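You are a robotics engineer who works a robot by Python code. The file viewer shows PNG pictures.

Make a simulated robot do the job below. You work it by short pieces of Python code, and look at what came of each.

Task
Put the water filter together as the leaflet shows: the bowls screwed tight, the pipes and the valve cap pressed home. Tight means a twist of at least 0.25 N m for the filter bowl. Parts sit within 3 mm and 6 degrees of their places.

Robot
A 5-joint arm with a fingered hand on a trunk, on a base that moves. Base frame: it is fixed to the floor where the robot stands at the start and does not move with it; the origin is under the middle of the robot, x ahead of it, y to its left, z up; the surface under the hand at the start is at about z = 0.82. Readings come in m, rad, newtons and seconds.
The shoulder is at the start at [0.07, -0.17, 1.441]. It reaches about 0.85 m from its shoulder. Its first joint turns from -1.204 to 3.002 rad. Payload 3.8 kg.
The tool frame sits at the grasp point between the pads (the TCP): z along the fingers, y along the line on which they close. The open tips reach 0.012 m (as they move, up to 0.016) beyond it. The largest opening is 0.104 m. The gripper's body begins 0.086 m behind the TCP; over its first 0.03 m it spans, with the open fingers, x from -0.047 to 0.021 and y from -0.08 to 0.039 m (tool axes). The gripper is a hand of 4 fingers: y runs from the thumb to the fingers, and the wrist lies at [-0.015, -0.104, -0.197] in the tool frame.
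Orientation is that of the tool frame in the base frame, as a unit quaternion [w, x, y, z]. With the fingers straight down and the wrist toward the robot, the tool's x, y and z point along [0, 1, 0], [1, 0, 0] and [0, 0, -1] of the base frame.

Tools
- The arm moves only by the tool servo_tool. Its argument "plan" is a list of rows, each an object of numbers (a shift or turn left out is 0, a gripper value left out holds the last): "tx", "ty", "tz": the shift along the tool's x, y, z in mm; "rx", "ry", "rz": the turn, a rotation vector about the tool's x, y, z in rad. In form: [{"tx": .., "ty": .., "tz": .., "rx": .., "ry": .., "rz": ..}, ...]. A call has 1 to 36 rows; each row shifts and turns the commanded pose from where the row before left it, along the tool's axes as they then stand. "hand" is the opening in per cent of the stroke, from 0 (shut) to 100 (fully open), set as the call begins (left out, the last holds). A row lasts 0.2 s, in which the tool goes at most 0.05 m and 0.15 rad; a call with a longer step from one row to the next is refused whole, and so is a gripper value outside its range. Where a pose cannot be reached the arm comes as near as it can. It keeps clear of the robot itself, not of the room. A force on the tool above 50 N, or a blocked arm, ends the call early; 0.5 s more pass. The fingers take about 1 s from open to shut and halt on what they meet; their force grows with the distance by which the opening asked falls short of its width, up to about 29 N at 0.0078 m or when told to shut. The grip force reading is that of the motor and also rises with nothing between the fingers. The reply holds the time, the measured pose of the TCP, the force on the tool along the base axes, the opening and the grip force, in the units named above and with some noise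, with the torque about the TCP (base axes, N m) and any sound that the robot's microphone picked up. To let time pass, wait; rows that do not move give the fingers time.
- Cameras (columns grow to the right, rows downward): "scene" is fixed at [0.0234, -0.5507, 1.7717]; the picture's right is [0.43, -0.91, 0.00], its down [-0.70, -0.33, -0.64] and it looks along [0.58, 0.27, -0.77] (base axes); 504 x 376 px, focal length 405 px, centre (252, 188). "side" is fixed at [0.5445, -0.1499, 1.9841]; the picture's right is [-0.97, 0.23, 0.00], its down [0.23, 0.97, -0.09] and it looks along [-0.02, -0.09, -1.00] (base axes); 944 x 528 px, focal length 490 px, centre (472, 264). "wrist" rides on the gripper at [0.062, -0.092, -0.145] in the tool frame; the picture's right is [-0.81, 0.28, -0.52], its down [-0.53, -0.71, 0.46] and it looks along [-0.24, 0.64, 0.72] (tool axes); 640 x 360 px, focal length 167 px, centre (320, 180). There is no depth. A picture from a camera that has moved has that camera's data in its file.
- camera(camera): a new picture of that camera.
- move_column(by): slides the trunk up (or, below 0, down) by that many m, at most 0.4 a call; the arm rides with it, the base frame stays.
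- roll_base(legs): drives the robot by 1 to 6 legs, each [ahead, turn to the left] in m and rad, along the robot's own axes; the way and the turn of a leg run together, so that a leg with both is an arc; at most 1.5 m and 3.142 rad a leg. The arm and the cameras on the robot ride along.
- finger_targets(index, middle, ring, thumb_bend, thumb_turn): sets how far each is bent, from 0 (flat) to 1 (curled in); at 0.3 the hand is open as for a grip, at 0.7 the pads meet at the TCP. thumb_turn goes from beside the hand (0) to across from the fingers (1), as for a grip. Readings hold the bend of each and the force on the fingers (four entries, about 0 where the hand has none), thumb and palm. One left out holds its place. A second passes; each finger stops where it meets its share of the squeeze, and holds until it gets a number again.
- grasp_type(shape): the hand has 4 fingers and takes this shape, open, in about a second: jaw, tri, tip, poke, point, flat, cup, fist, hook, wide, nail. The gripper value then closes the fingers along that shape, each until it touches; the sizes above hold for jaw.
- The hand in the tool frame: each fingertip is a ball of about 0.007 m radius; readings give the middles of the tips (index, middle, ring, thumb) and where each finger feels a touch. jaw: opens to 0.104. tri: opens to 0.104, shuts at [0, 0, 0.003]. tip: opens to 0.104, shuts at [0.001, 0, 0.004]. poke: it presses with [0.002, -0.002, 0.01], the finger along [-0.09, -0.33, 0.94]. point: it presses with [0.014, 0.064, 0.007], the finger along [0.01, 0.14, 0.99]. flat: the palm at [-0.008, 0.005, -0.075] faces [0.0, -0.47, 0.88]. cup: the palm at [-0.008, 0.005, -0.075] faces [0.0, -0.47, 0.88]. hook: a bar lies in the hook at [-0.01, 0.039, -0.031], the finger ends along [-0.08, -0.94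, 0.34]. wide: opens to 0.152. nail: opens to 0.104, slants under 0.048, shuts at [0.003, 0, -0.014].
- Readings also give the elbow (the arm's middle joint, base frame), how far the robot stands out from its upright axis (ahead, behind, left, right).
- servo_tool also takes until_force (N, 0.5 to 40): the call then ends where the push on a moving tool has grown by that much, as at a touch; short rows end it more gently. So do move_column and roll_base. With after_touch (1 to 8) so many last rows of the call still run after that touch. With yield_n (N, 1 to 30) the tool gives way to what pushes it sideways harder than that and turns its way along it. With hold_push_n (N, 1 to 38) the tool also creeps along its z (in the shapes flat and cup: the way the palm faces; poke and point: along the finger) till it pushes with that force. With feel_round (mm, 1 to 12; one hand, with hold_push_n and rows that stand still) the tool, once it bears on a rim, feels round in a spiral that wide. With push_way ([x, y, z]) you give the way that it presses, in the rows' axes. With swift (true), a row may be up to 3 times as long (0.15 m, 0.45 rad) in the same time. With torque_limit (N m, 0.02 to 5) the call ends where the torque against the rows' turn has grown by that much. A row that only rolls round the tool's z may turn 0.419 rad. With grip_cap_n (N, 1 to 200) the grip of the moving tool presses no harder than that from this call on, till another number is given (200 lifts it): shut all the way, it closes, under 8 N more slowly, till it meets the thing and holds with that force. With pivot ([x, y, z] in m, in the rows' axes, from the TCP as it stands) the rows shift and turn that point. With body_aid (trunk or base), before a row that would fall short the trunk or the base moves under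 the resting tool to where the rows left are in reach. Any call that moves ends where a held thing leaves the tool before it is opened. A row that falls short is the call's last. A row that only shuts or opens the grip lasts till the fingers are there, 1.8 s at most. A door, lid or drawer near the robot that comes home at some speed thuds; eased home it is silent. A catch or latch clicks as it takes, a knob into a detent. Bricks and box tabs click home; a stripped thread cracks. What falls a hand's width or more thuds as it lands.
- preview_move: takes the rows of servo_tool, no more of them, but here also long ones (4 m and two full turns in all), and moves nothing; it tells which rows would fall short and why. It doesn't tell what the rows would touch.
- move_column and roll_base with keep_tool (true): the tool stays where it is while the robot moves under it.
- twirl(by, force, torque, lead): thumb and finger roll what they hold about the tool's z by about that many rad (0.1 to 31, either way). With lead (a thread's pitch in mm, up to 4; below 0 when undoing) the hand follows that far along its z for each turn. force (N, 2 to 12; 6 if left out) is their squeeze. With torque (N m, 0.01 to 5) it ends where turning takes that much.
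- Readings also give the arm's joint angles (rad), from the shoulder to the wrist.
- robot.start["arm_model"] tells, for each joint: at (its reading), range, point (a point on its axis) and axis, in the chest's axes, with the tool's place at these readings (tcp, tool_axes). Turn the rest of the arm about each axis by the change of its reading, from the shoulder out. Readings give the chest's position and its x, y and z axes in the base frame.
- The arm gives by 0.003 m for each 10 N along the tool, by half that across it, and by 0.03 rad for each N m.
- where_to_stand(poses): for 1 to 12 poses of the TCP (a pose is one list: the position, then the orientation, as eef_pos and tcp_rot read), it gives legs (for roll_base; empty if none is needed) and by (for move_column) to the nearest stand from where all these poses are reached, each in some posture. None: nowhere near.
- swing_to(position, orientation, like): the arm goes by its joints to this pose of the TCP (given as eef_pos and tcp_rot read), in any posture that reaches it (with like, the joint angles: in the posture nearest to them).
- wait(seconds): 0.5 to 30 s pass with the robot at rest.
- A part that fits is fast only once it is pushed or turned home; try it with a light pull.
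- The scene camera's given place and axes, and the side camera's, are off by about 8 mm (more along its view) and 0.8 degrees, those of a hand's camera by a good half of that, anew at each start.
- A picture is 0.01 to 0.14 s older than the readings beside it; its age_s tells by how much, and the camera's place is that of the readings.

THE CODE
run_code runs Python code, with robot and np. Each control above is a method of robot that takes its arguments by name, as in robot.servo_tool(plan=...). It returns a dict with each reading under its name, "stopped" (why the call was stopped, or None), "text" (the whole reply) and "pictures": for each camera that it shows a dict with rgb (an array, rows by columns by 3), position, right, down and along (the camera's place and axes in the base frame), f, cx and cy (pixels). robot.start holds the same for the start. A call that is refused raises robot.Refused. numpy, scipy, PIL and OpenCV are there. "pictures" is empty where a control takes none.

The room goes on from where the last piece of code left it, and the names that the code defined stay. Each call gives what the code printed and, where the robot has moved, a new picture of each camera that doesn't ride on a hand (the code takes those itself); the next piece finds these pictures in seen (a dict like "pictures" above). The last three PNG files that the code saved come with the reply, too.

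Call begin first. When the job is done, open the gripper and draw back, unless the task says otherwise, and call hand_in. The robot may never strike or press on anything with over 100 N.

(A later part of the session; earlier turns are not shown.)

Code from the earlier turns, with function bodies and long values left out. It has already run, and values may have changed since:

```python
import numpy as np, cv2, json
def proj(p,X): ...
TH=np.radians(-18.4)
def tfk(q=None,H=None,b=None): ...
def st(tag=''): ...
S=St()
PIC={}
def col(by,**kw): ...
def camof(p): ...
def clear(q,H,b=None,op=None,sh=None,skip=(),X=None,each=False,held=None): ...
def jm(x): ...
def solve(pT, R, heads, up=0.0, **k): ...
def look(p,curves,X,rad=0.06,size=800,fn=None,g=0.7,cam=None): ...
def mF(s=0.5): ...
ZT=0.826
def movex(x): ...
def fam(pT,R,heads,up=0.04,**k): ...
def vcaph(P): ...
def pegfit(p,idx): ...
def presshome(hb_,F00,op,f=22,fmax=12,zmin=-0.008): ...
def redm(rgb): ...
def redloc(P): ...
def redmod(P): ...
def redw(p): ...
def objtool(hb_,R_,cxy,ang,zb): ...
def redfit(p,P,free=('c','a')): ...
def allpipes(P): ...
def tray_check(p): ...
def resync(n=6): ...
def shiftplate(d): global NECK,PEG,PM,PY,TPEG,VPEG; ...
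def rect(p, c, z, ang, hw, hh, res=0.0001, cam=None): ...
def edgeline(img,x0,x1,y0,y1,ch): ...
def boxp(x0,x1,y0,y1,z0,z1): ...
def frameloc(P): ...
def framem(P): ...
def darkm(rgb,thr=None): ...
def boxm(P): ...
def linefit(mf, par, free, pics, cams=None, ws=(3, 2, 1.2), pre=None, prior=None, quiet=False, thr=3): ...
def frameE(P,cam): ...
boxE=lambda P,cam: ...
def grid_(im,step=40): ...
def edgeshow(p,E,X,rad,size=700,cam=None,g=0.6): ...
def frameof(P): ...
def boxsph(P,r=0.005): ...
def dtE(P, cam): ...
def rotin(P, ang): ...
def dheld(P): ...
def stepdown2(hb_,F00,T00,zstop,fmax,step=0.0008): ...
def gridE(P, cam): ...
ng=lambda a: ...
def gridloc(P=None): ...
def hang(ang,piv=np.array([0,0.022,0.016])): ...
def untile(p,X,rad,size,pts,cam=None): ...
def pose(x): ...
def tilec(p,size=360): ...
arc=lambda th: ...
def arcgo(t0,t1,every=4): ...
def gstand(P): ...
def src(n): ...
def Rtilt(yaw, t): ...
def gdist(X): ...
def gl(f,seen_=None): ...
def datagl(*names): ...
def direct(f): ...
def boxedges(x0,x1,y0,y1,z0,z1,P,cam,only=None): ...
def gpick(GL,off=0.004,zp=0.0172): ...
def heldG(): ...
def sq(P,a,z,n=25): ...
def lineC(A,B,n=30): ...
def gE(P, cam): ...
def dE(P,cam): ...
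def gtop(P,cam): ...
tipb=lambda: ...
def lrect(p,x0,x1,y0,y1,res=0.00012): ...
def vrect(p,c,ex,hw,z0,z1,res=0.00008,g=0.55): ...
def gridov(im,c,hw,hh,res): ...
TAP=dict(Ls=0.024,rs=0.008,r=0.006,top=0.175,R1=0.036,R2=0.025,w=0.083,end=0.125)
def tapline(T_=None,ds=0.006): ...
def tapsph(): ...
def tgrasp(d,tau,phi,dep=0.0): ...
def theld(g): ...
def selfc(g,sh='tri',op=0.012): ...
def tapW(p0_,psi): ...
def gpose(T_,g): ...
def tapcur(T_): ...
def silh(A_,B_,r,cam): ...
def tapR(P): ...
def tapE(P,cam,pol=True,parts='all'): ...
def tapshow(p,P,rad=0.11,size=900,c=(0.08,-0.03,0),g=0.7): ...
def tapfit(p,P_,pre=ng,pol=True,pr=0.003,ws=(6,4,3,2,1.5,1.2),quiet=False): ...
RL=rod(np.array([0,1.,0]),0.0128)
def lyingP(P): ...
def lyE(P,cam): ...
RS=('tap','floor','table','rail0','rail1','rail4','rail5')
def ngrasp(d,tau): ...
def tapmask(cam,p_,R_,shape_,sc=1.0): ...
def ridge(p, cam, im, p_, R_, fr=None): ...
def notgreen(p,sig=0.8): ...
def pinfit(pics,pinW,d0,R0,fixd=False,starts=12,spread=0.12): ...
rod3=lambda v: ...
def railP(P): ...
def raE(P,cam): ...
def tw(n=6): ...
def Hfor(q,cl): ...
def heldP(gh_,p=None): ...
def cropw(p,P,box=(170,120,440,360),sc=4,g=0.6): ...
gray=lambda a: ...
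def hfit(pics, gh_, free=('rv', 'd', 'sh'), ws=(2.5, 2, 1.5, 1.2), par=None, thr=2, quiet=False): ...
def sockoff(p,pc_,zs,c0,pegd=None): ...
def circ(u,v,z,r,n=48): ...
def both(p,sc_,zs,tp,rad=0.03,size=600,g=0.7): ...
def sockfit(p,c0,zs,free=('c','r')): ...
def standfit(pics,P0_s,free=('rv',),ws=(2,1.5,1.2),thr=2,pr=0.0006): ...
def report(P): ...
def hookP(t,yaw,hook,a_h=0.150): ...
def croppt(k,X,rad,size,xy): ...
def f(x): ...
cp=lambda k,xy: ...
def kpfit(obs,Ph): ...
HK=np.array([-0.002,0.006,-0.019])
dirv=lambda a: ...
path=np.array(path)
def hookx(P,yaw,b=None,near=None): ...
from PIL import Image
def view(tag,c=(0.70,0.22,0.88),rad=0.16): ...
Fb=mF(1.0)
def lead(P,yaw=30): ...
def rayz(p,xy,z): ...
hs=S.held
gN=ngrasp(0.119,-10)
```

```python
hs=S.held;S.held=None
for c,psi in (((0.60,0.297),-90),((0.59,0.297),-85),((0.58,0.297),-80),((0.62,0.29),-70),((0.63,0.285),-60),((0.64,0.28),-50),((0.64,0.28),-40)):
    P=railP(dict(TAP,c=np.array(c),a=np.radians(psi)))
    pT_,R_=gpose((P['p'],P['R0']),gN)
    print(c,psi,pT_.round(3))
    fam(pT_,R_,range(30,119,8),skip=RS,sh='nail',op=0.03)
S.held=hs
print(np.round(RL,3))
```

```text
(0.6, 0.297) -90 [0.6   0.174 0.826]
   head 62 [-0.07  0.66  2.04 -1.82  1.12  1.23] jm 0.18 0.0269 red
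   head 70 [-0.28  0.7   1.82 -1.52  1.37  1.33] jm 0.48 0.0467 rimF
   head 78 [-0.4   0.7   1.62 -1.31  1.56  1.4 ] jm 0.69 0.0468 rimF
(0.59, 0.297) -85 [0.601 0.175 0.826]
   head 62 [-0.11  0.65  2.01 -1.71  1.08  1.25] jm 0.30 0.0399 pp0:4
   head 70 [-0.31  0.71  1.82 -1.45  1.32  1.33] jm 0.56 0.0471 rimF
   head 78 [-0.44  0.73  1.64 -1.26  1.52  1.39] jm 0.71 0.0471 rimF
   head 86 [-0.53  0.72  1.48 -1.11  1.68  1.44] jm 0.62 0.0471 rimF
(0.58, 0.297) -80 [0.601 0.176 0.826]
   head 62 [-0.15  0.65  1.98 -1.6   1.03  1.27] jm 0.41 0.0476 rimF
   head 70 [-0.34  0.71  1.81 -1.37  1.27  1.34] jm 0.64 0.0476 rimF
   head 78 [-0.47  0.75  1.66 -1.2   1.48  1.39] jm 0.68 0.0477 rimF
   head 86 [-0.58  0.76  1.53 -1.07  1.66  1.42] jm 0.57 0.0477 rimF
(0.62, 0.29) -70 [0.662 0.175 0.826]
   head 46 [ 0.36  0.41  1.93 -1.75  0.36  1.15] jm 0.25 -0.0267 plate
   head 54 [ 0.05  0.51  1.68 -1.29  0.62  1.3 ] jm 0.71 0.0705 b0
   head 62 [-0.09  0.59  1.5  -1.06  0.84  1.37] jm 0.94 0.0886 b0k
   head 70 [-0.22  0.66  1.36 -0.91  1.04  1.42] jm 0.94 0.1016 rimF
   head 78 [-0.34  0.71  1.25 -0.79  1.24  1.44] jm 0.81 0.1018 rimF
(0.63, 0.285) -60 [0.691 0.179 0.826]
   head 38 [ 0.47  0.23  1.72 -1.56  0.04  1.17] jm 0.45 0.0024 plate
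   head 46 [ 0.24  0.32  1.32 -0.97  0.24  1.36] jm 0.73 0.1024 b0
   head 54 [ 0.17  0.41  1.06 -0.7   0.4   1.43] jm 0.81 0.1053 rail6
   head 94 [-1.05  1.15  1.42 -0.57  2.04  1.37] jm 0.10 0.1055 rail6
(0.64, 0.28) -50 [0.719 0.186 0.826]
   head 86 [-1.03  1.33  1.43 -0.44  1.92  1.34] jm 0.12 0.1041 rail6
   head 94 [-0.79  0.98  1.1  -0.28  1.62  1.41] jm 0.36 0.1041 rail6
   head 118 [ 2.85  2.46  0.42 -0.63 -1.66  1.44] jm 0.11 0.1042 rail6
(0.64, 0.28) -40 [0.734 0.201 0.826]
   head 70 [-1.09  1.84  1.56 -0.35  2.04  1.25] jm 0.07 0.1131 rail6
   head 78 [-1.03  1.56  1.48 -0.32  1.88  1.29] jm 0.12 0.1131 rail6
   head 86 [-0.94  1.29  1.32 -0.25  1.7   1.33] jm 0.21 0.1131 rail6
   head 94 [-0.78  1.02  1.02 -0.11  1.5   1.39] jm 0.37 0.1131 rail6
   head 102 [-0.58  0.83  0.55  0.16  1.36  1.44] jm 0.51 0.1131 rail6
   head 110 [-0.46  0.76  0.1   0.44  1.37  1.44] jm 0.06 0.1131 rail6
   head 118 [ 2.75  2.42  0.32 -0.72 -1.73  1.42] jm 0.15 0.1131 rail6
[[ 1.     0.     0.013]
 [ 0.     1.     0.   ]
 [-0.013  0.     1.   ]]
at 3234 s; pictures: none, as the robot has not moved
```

```python
Ft=np.array([0.6355,0.278]);az=np.radians(-62);Lh=0.166
e1=np.array([np.cos(az),np.sin(az),0]);e2=np.array([-np.sin(az),np.cos(az),0]);F3=np.r_[Ft,ZT]
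arc1=[F3+Lh*(np.cos(t)*e1+np.sin(t)*np.array([0,0,1.])) for t in np.radians([54,49,44,39,34])]
hs=S.held;S.held=None
x=np.r_[S.q,S.H]
for P in arc1:
    x=hookx(P,27,None,x);print(P.round(3),x.round(2),'%.2f'%jm(x),clear(x[:5],x[5]))
for P,y in zip(arc1,(29,28,27,27,27)):
    if not lead(P,y): break
_=view('ld4')
```

```text
[0.681 0.192 0.96 ] [-0.37  1.02  1.81 -1.74  0.86  1.35] 0.27 (0.1114, 'floor')
[0.687 0.182 0.951] [-0.4   1.02  1.78 -1.69  0.89  1.35] 0.31 (0.1024, 'floor')
[0.692 0.173 0.941] [-0.43  1.02  1.75 -1.65  0.91  1.35] 0.35 (0.0925, 'floor')
[0.696 0.164 0.93 ] [-0.45  1.02  1.73 -1.62  0.93  1.34] 0.39 (0.0816, 'floor')
[0.7   0.156 0.919] [-0.47  1.02  1.71 -1.59  0.95  1.34] 0.42 (0.07, 'floor')
[0.681 0.192 0.96 ] True [0.  0.2 0. ] [0.8, 0.0, 0.0, 0.0, 0.0, 0.0] [[0.0004, 0.0103, -0.0178], None, None, None]
[0.687 0.182 0.951] True [ 0.4 -0.1  0.2] [0.6, 0.0, 0.0, 0.0, 0.0, 0.0] [[0.0, 0.0112, -0.0169], None, None, None]
[0.692 0.173 0.941] True [ 0.2 -0.1  0.4] [0.7, 0.0, 0.0, 0.0, 0.0, 0.0] [[0.0004, 0.0105, -0.0167], None, None, None]
[0.696 0.164 0.93 ] True [ 0.1 -0.5 -0.2] [0.6, 0.1, 0.0, 0.1, 0.0, 0.0] [[-0.0006, 0.0103, -0.0179], None, None, None]
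[0.7   0.156 0.919] True [-0.3  0.   0.4] [0.3, 0.0, 0.0, 0.0, 0.0, 0.0] [[-0.0007, 0.0128, -0.0198], None, None, None]
at 3244 s; pictures: scene, side, a.png, b.png
```

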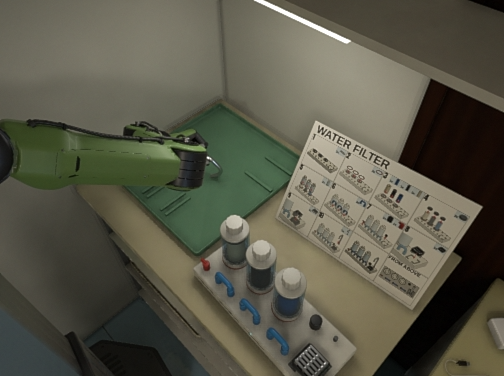

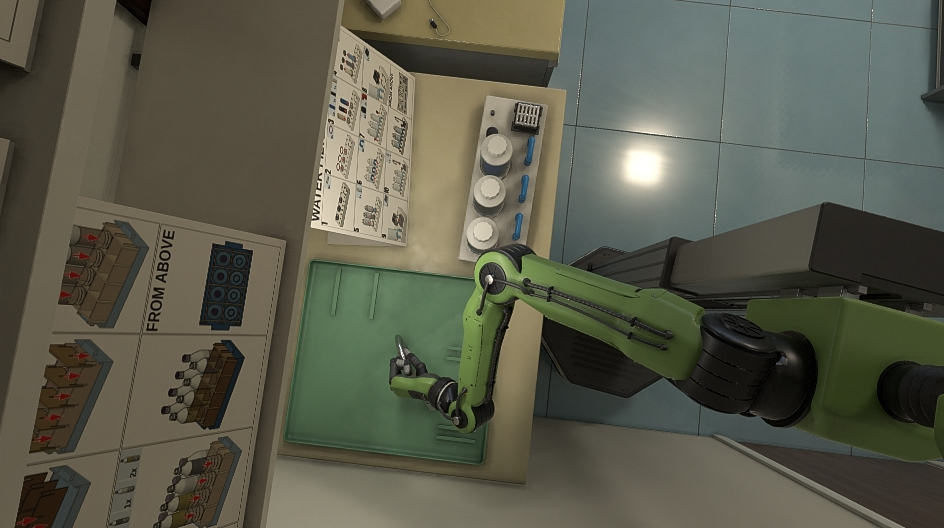

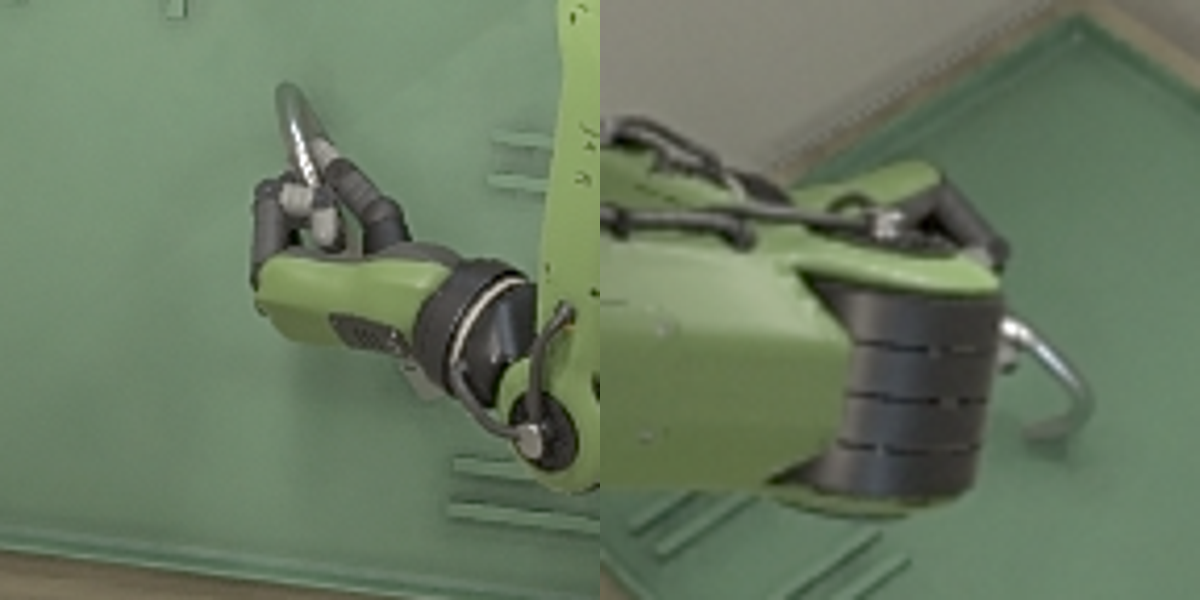

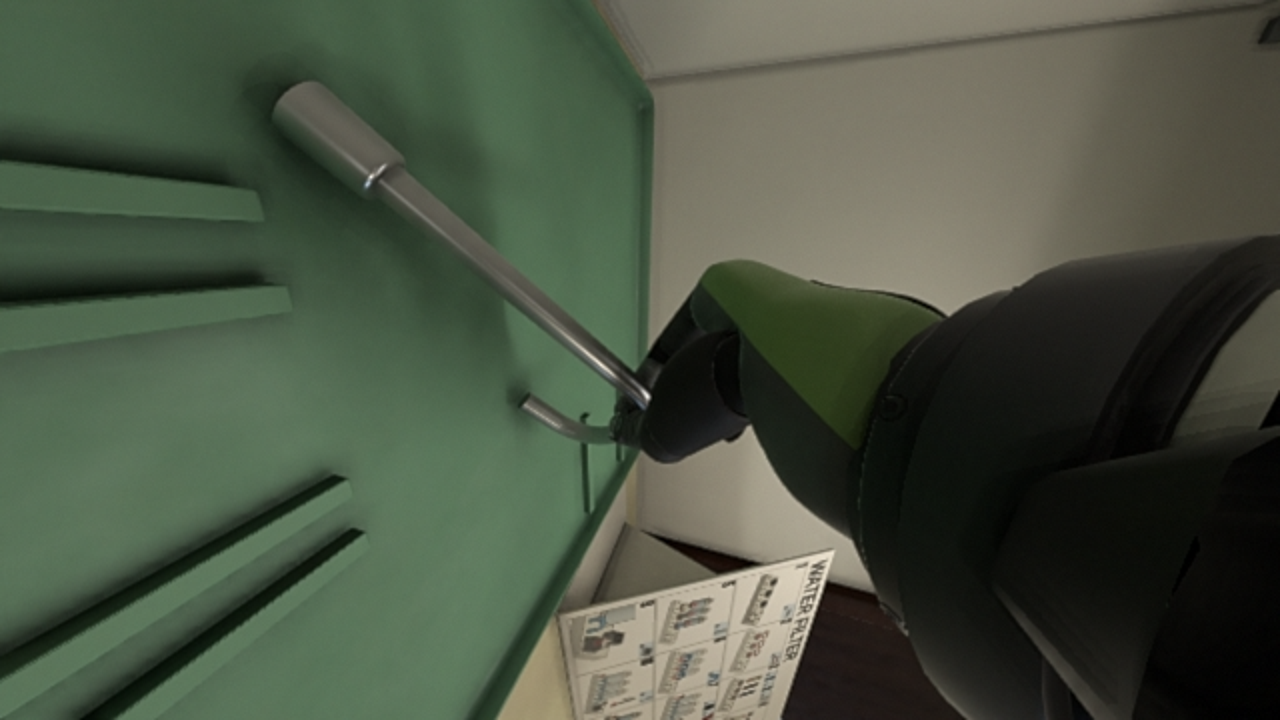

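```python
A_=rayz(PIC['ld4w'],(146,51),ZT+0.007);B_=rayz(PIC['ld4w'],(262.5,201),ZT+0.005);print(A_.round(4),B_.round(4),np.linalg.norm(A_-B_))
e1=(B_-A_);e1[2]=0;e1/=np.linalg.norm(e1);e2=np.array([-e1[1],e1[0],0]);print('az',np.degrees(np.arctan2(e1[1],e1[0])))
Hk=tfk()[0]+tfk()[1]@HK;C0=A_+e1*((Hk-A_)@e1);C0[2]=ZT+0.005;dv=Hk-C0;rr=np.linalg.norm(dv);t0=np.arctan2(dv@e2,dv[2]);print(Hk.round(4),rr,np.degrees(t0))
arc2=[C0+rr*(np.sin(t)*e2+np.cos(t)*np.array([0,0,1.])) for t in np.linspace(t0,np.arccos((0.856-C0[2])/rr),10)[1:]]
x=np.r_[S.q,S.H]
for P in arc2:
    x=hookx(P,27,None,x);print(P.round(3),x.round(2),'%.2f'%jm(x),clear(x[:5],x[5]))
```

```text
[0.628 0.266 0.833] [0.7124 0.1316 0.831 ] 0.1587407495241153
az -57.84981901398361
[0.7    0.1563 0.9187] 0.08777848978254903 1.6954926428111852
[0.71  0.163 0.918] [-0.44  1.02  1.67 -1.57  0.92  1.34] 0.44 (0.0687, 'floor')
[0.72  0.169 0.915] [-0.4   1.02  1.63 -1.55  0.89  1.33] 0.46 (0.0658, 'floor')
[0.73  0.175 0.91 ] [-0.36  1.02  1.6  -1.53  0.86  1.32] 0.48 (0.0613, 'floor')
[0.739 0.181 0.904] [-0.33  1.01  1.56 -1.51  0.83  1.32] 0.49 (0.0553, 'floor')
[0.747 0.186 0.897] [-0.3   1.01  1.53 -1.5   0.8   1.3 ] 0.51 (0.0478, 'floor')
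[0.754 0.19  0.888] [-0.27  1.01  1.5  -1.49  0.77  1.29] 0.52 (0.0391, 'floor')
[0.76  0.194 0.878] [-0.24  1.01  1.48 -1.48  0.75  1.28] 0.53 (0.0293, 'floor')
[0.765 0.197 0.867] [-0.22  1.01  1.46 -1.47  0.74  1.27] 0.54 (0.0186, 'floor')
[0.769 0.2   0.856] [-0.21  1.01  1.45 -1.47  0.72  1.25] 0.54 (0.0071, 'floor')
at 3244 s; pictures: none, as the robot has not moved
```

```python
for P in arc2[:6]:
    if not lead(P,27): break
_=view('ld5')
```

```text
[0.71  0.163 0.918] True [-0.4 -0.3 -0.3] [0.0, 0.0, 0.0, 0.0, 0.1, 0.1] None
[0.72  0.169 0.915] True [0.  0.1 0.5] [0.6, 0.0, 0.1, 0.0, 0.3, 0.1] [[-0.0004, 0.0094, -0.0179], None, None, [0.0007, -0.0062, -0.0192]]
[0.73  0.175 0.91 ] True [0.1 0.2 0.5] [0.5, 0.0, 0.0, 0.0, 0.3, 0.0] [[0.0002, 0.007, -0.0172], None, None, [0.0002, -0.0059, -0.0209]]
[0.739 0.181 0.904] True [0.1 0.3 1.5] [9.9, 1.7, 0.0, 0.1, 8.6, 0.0] [[0.0034, 0.0024, -0.0258], [-0.0058, 0.0023, -0.0321], None, [-0.0018, -0.0069, -0.0263]]
[0.747 0.186 0.897] True [ 6.7 -0.2 21.4] [10.2, 20.0, 0.0, 0.1, 16.6, 0.1] [[0.003, 0.0039, -0.027], [-0.0074, 0.0038, -0.0334], None, [-0.0017, -0.0075, -0.0285]]
at 3256 s; pictures: scene, side, a.png, b.png
```

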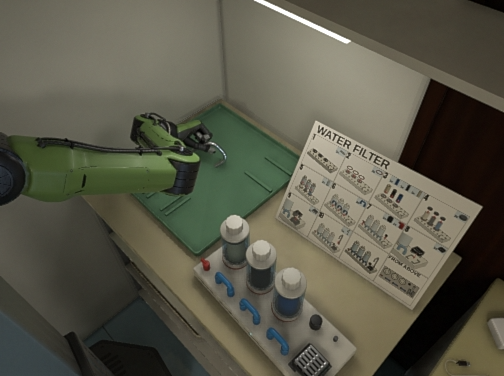

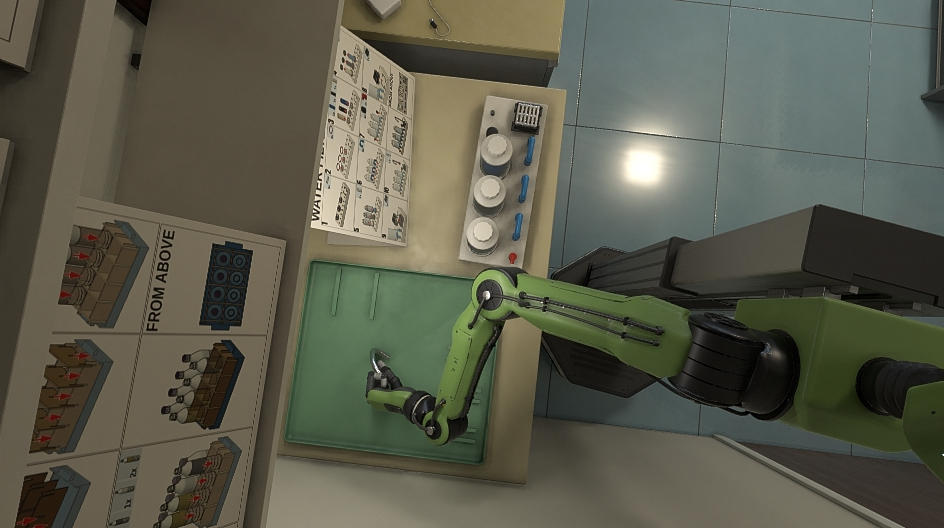

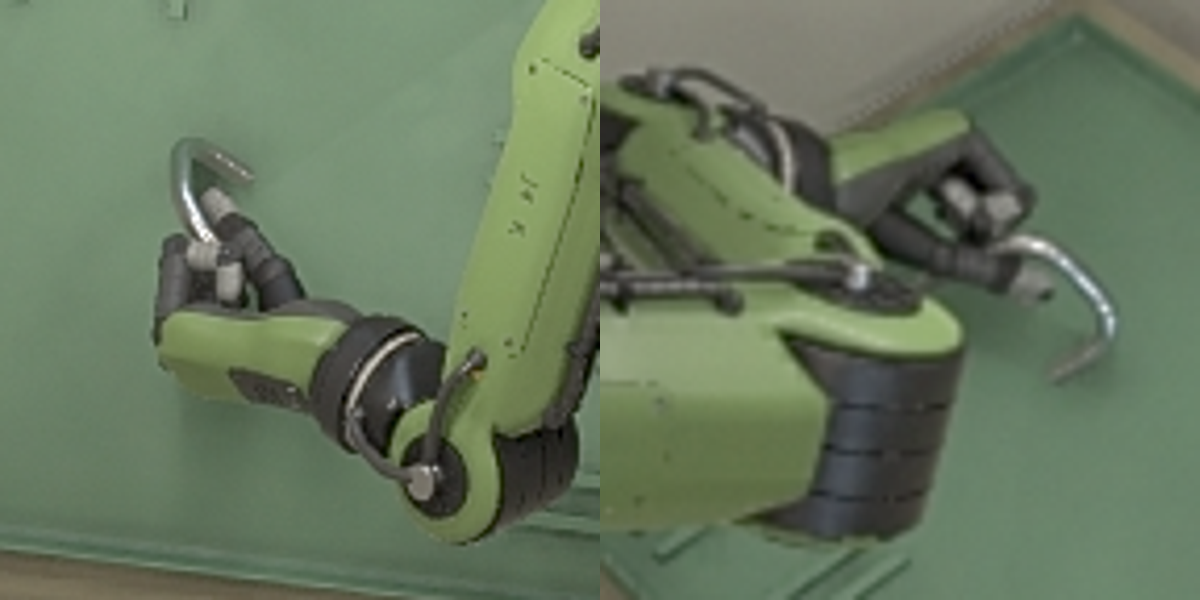

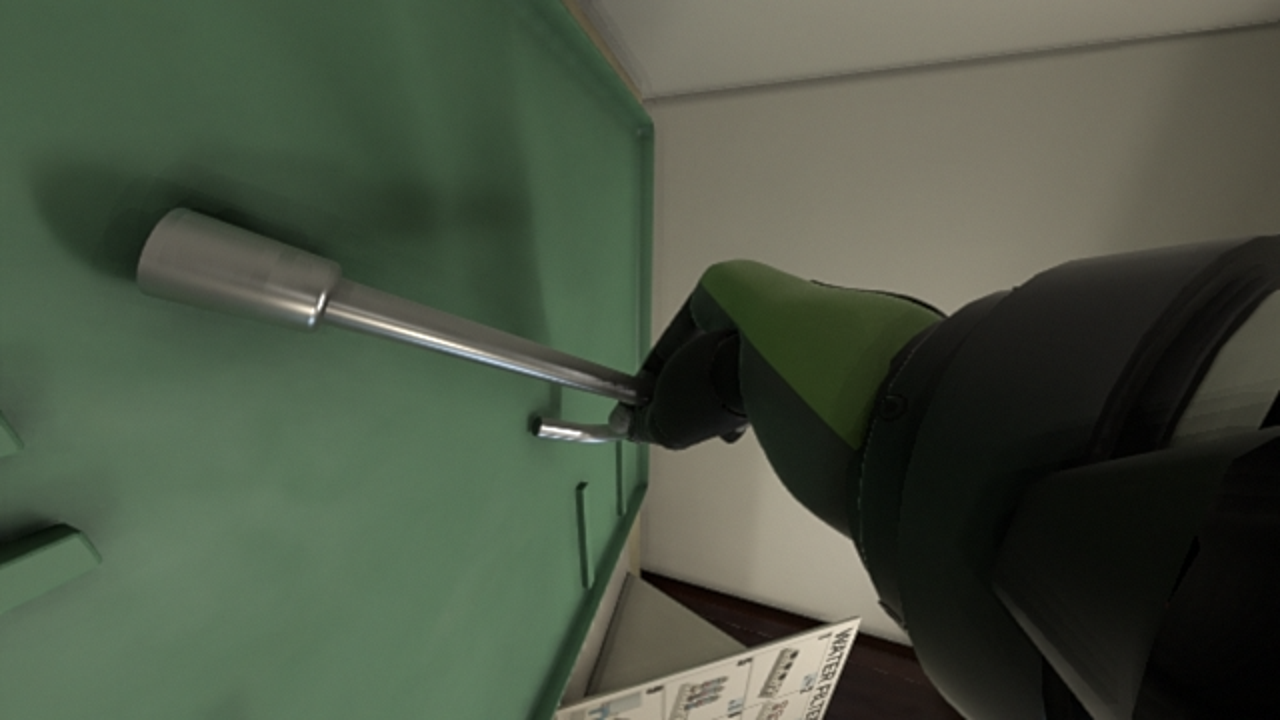

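```python
for i in range(4):
    col(0.002);print((mF(0.6)-Fb).round(1),S.r['finger forces'],S.r.get('touch'),S.r['fingertips'],S.r['opening'])
st()
_=view('ld6')
```

```text
[0.3 1.9 7. ] [9.5, 9.4, 0.0, 0.0, 12.6, 0.1] [[0.0024, 0.0042, -0.0278], [-0.008, 0.0032, -0.0352], None, [-0.0017, -0.0067, -0.0301]] [[0.0028, -0.0034, 0.0017], [-0.0095, -0.001, -0.0608], [-0.0246, -0.005, -0.0661], [-0.0077, -0.0004, 0.0018]] 0.0
[-0.4  0.9  2.2] [10.5, 7.0, 0.1, 0.0, 12.5, 0.1] [[0.0029, 0.0041, -0.0283], [-0.0072, 0.002, -0.0347], None, [-0.0022, -0.0068, -0.0298]] [[0.0028, -0.0034, 0.0017], [-0.009, -0.0013, -0.0603], [-0.0246, -0.005, -0.0661], [-0.0077, -0.0004, 0.0018]] 0.0
[ 0.1 -0.1  0.1] [13.7, 3.0, 0.0, 0.0, 13.1, 0.0] [[0.0037, 0.0018, -0.0295], [-0.0075, 0.0012, -0.0352], None, [-0.001, -0.0077, -0.0303]] [[0.0049, -0.0045, 0.0009], [-0.009, -0.0013, -0.0603], [-0.0246, -0.005, -0.0661], [-0.0071, -0.0018, 0.0023]] 0.0
[ 0.4 -0.2 -0.2] [13.8, 2.8, 0.1, 0.0, 13.0, 0.1] [[0.0039, 0.0022, -0.0287], [-0.0072, -0.0003, -0.0343], None, [-0.0007, -0.0074, -0.0298]] [[0.0049, -0.0045, 0.0009], [-0.009, -0.0013, -0.0603], [-0.0246, -0.005, -0.0661], [-0.0071, -0.0018, 0.0023]] 0.0
 t=3261 T [0.7479 0.1715 0.8912] read [0.7475 0.1698 0.8906] yaw 26.9 tilt 49.8 q [-0.2951  1.0135  1.5299 -1.5008  0.799 ] H 1.3128 F [0.5, -1.0, -1.1] open 0.0 grip 9.0 stop None ['mean force: [0.35, -0.26, -0.67]', 'touch: [[0.0039, 0.0022, -0.0287], [-0.0072, -0.0003, -0.0343], -, [-0.0007, -0.0074, -0.0298]]']
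at 3261 s; pictures: scene, side, a.png, b.png
```

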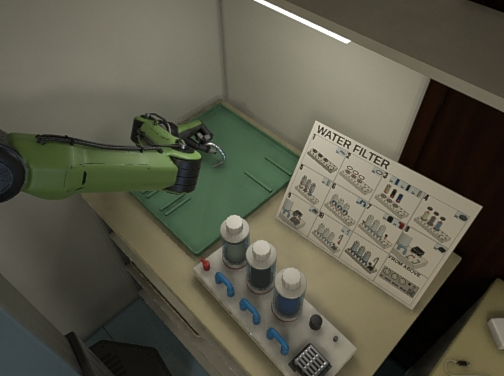

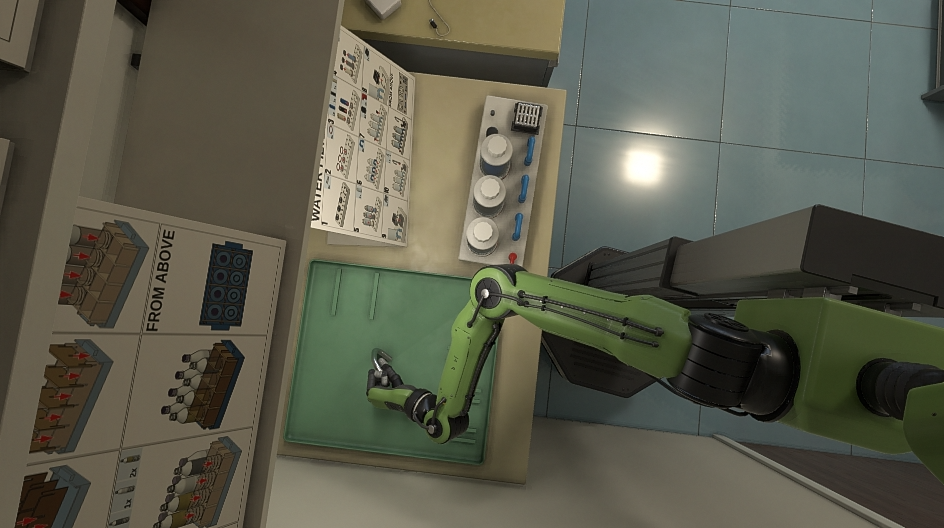

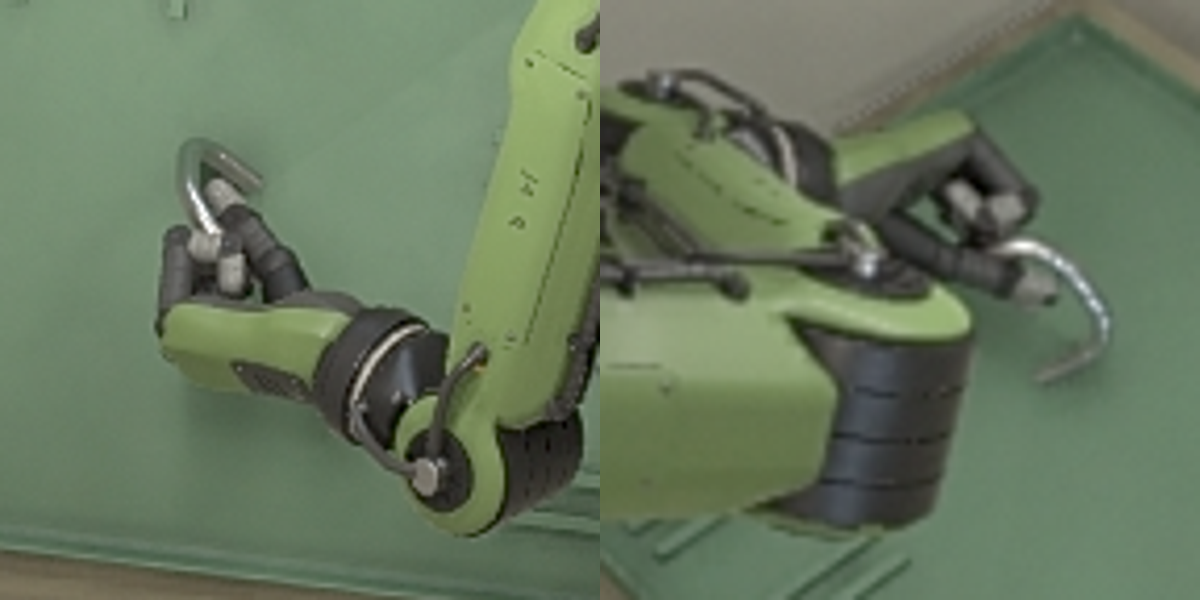

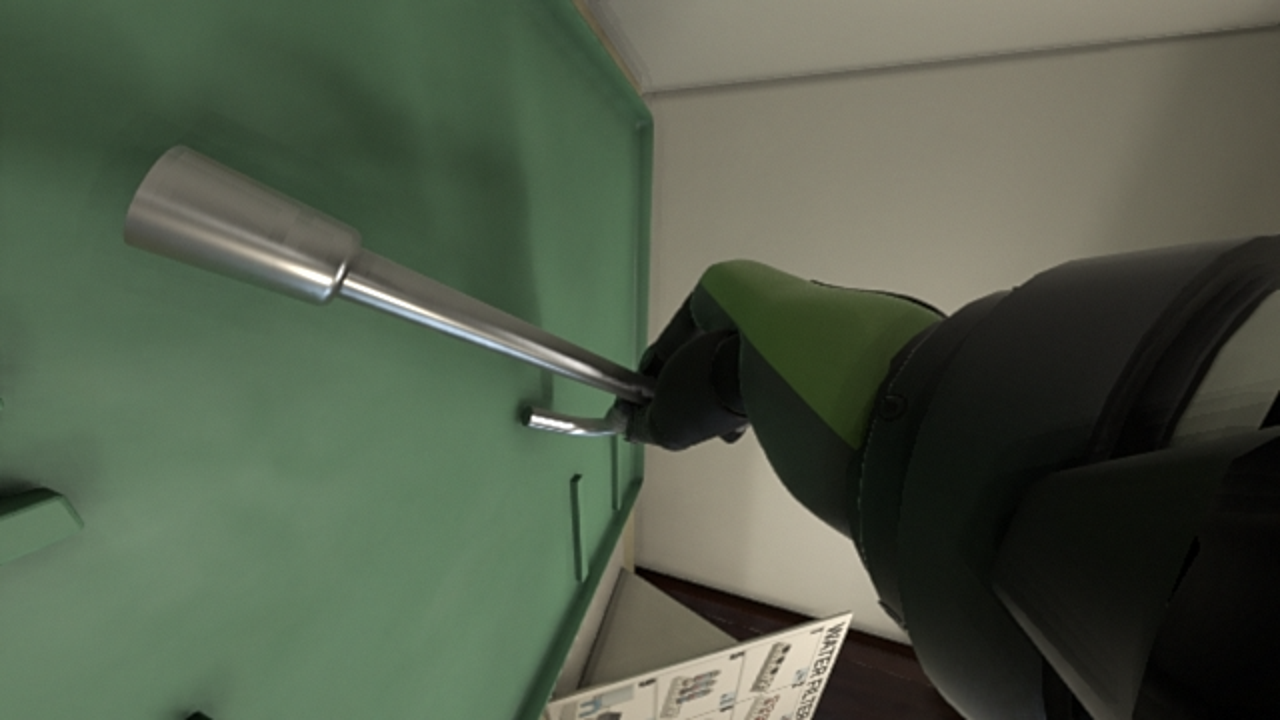

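```python
pw=PIC['ld6w'];ps=PIC['ld6'];pc=PIC['ld6s']
def ray(p,xy):
    c=camof(p);d=c['along']+c['right']*(xy[0]-c['cx'])/c['f']+c['down']*(xy[1]-c['cy'])/c['f'];return c['position'],d/np.linalg.norm(d)
from scipy.optimize import least_squares
pT_,R_=tfk();pin=pT_+R_@np.array([0.002,-0.003,-0.029])
def mkP(x): return dict(TAP,p=x[:3],R0=rod3(x[3:6]),rv=np.zeros(3))
def res(x):
    P=mkP(x);W=lambda a:P['p']+P['R0']@np.array(a,float);c=camof(pw)
    r=list((proj(c,[W([0,0,0])])[0]-[77,98.5])/2)+list((proj(c,[W([0.0245,0,0])])[0]-[170,132])/2)+list((proj(c,[W([0.125,-0.082,0])])[0]-[264.5,209])/1)
    L=tapline(None,0.001)@P['R0'].T+P['p'];r+=list((L[np.argmin(np.linalg.norm(L-pin,axis=1))]-pin)/0.003)
    return np.array(r)
best=None;rs=np.random.RandomState(0)
for i in range(30):
    s_=least_squares(res,np.r_[0.65,0.25,0.85,rs.randn(3)*1.2],x_scale=[0.01]*3+[0.1]*3,diff_step=1e-4)
    if best is None or s_.cost<best.cost: best=s_
Pk=mkP(best.x);print(best.cost,best.fun.round(1),Pk['p'].round(4),Pk['R0'].round(3))
Pf=tapfit([pw],Pk,pre=gray,pol=False,ws=(4,3,2,1.5))
Rf=tapR(Pf);print(Pf['p'].round(4),Rf.round(3));L=tapline()@Rf.T+Pf['p'];print(L[[0,20,25,33,40,-1]].round(4))
a=look(ps,[L],np.array([0.71,0.2,0.87]),0.12,600);b_=look(pc,[L],np.array([0.71,0.2,0.87]),0.12,600)
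Image.fromarray(np.hstack([a,b_]).astype(np.uint8)).save('a.png');Image.fromarray(cropw(pw,Pf,(0,30,400,280),3).astype(np.uint8)).save('b.png')
```

```text
1.4259668467091127 [ 0.4 -0.4 -0.4  0.8 -0.3 -0.  -0.1  1.   0.8] [0.6344 0.2683 0.8448] [[ 0.709 -0.211 -0.673]
 [-0.527  0.474 -0.705]
 [ 0.468  0.855  0.225]]
linefit n 152 med 0.22 {'p': [0.6297, 0.2686, 0.8543], 'rv': [0.0183, 0.2981, 0.0111]}
[0.6297 0.2686 0.8543] [[ 0.82   0.045 -0.571]
 [-0.525  0.457 -0.718]
 [ 0.229  0.888  0.399]]
[[0.6297 0.2686 0.8543]
 [0.7281 0.2056 0.8818]
 [0.7501 0.1913 0.8875]
 [0.7717 0.1612 0.8642]
 [0.7656 0.1461 0.8284]
 [0.7285 0.1655 0.8101]]
at 3261 s; pictures: a.png, b.png
```

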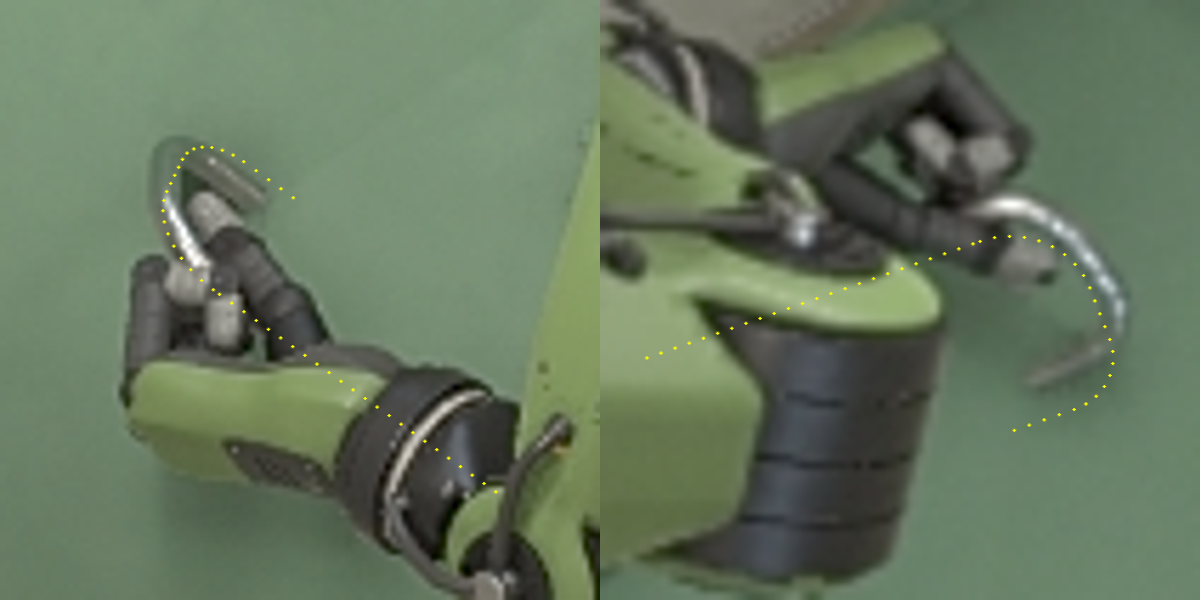

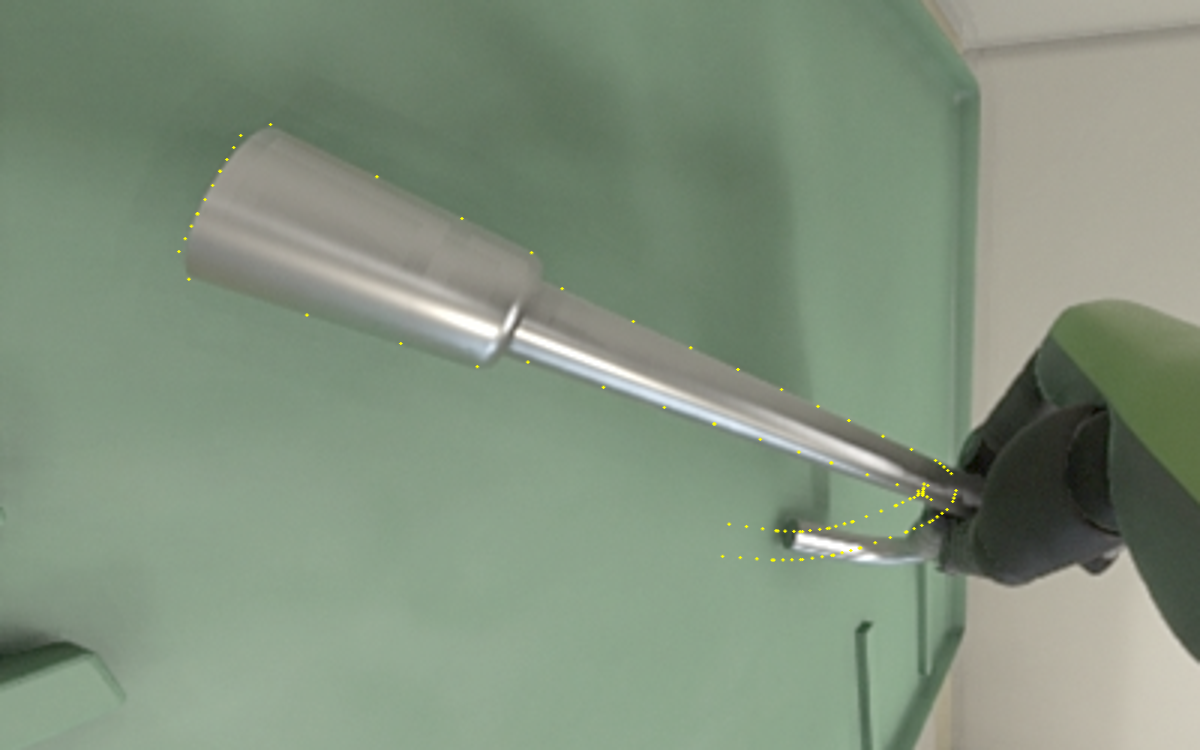

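```python
Xc=np.array([0.71,0.2,0.87])
uS=croppt(ps,Xc,0.12,600,(264,202));uC=croppt(pc,Xc,0.12,600,(427,385));print(uS,uC)
def res2(x):
    P=mkP(x);W=lambda a:P['p']+P['R0']@np.array(a,float)
    return np.r_[res(x),(proj(camof(ps),[W([0.125,-0.082,0])])[0]-uS)/1.0,(proj(camof(pc),[W([0.125,-0.082,0])])[0]-uC)/1.0,(W([0.125,-0.082,0])[2]-ZT-0.007)/0.002]
s_=least_squares(res2,best.x,x_scale=[0.01]*3+[0.1]*3,diff_step=1e-4);Pk=mkP(s_.x);print(s_.fun.round(1),Pk['p'].round(4),Pk['R0'].round(3))
L=tapline()@Pk['R0'].T+Pk['p'];print(L[[0,20,25,33,40,-1]].round(4))
a=look(ps,[L],Xc,0.12,600);b_=look(pc,[L],Xc,0.12,600)
Image.fromarray(np.hstack([a,b_]).astype(np.uint8)).save('a.png');Image.fromarray(cropw(pw,Pk,(0,30,400,280),3).astype(np.uint8)).save('b.png')
ghW=(Pk['R0'].T@(pT_-Pk['p']),Pk['R0'].T@R_);print(ghW[0].round(4),ghW[1].round(3))
def archT(A,az,lean):
    # tap on its two feet; lean = angle of its plane from the horizontal
    f=np.array([0.125,-0.082,0]);f/=np.linalg.norm(f);n=np.array([0,0,1.]);u=np.cross(n,f)
    e1=np.array([np.cos(np.radians(az)),np.sin(np.radians(az)),0]);e2=np.array([-e1[1],e1[0],0]);t=np.radians(lean)
    U=np.cos(t)*e2+np.sin(t)*np.array([0,0,1.]);N=np.cross(e1,U)
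    return np.array(A,float),np.c_[e1,U,N]@np.c_[f,u,n].T
for lean in (70,55,45,35,25):
  for az in (-45,-60,-75,-90):
    T_=archT((0.65,0.28,ZT+0.009),az,lean);pp,RR=gpose(T_,ghW)
    o=solve(pp,RR,range(40,121,10),0.03,sh='tip',op=0.03)
    print(lean,az,pp.round(3),[(int(round(np.degrees(l[2][6]-TH))),l[2][:6].round(2).tolist(),l[0],l[1]) for l in sorted(o,key=lambda l:np.abs(l[2][:5]-S.q).sum())[:2]])
```

```text
[391.14   359.1867] [212.01 166.55]
[-0.  -0.7  0.   0.9 -0.8  0.1 -0.   0.9  0.9 -1.  -0.9  0.7 -0.7  0.1] [0.6335 0.2684 0.8467] [[ 0.716 -0.201 -0.669]
 [-0.529  0.469 -0.707]
 [ 0.456  0.86   0.23 ]]
[[0.6335 0.2684 0.8467]
 [0.7195 0.2049 0.9015]
 [0.7388 0.1905 0.9133]
 [0.7657 0.1599 0.8973]
 [0.7698 0.1444 0.8614]
 [0.7395 0.1638 0.8332]]
[ 0.1534 -0.0302  0.0023] [[-0.861  0.4    0.314]
 [-0.328  0.035 -0.944]
 [-0.388 -0.916  0.101]]
70 -45 [0.765 0.19  0.891] [(90, [-0.3, 0.96, 1.18, -1.37, 0.77, 1.36], 0.0548, 'floor'), (80, [-0.13, 1.03, 1.49, -1.63, 0.53, 1.26], 0.0548, 'floor')]
70 -60 [0.738 0.164 0.891] [(90, [-0.17, 0.88, 1.03, -1.5, 0.83, 1.38], 0.0548, 'floor'), (80, [-0.07, 0.99, 1.44, -1.83, 0.62, 1.26], 0.0548, 'floor')]
70 -75 [0.705 0.145 0.891] [(90, [-0.03, 0.8, 0.83, -1.58, 0.91, 1.41], 0.0548, 'floor'), (100, [0.11, 0.78, 0.2, -1.18, 0.95, 1.45], 0.0548, 'floor')]
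70 -90 [0.668 0.135 0.891] [(90, [0.16, 0.75, 0.53, -1.6, 1.0, 1.43], 0.0544, 'wallL')]
55 -45 [0.775 0.2   0.885] [(80, [0.1, 0.98, 1.33, -1.7, 0.14, 1.23], 0.0433, 'floor'), (90, [-0.03, 0.9, 0.89, -1.33, 0.37, 1.36], 0.0433, 'floor')]
55 -60 [0.75  0.171 0.885] [(80, [0.14, 0.95, 1.24, -1.85, 0.27, 1.24], 0.0433, 'floor'), (90, [0.09, 0.86, 0.7, -1.41, 0.46, 1.38], 0.0433, 'floor')]
55 -75 [0.718 0.148 0.885] [(80, [0.19, 0.89, 1.09, -1.94, 0.43, 1.28], 0.0433, 'floor'), (90, [0.24, 0.82, 0.45, -1.46, 0.56, 1.39], 0.0433, 'floor')]
55 -90 [0.682 0.135 0.885] [(80, [0.28, 0.8, 0.83, -1.93, 0.61, 1.33], 0.0433, 'floor'), (90, [0.42, 0.82, 0.16, -1.47, 0.66, 1.39], 0.0433, 'floor')]
45 -45 [0.781 0.206 0.878] [(80, [0.28, 1.02, 1.28, -1.85, -0.15, 1.16], 0.0231, 'wallL'), (90, [0.13, 0.9, 0.75, -1.37, 0.12, 1.33], 0.023, 'wallL')]
45 -60 [0.757 0.175 0.878] [(90, [0.25, 0.88, 0.54, -1.43, 0.22, 1.34], 0.0298, 'wallL')]
45 -75 [0.726 0.15  0.878] [(90, [0.39, 0.88, 0.3, -1.47, 0.32, 1.35], 0.034, 'floor')]
45 -90 [0.69  0.135 0.878] [(80, [0.41, 0.83, 0.66, -1.91, 0.41, 1.3], 0.034, 'floor')]
35 -45 [0.786 0.211 0.871] [(90, [0.26, 0.94, 0.68, -1.47, -0.12, 1.28], 0.002, 'wallL'), (100, [0.36, 0.97, 0.1, -1.09, -0.1, 1.32], 0.002, 'wallL')]
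35 -60 [0.763 0.178 0.871] [(90, [0.37, 0.94, 0.48, -1.54, -0.02, 1.28], 0.0149, 'wallL')]
35 -75 [0.733 0.152 0.871] [(90, [0.49, 0.95, 0.26, -1.58, 0.08, 1.28], 0.0231, 'floor')]
35 -90 [0.697 0.135 0.871] []
25 -45 [0.789 0.215 0.862] [(90, [0.35, 1.01, 0.71, -1.65, -0.37, 1.2], -0.0171, 'wallL'), (100, [0.42, 1.04, 0.14, -1.26, -0.33, 1.25], -0.0171, 'wallL')]
25 -60 [0.768 0.181 0.862] [(90, [0.44, 1.02, 0.52, -1.72, -0.27, 1.2], 0.0014, 'wallL')]
25 -75 [0.738 0.154 0.862] [(90, [0.55, 1.03, 0.32, -1.77, -0.15, 1.2], 0.0078, 'floor')]
25 -90 [0.702 0.135 0.862] []
at 3261 s; pictures: a.png, b.png
```

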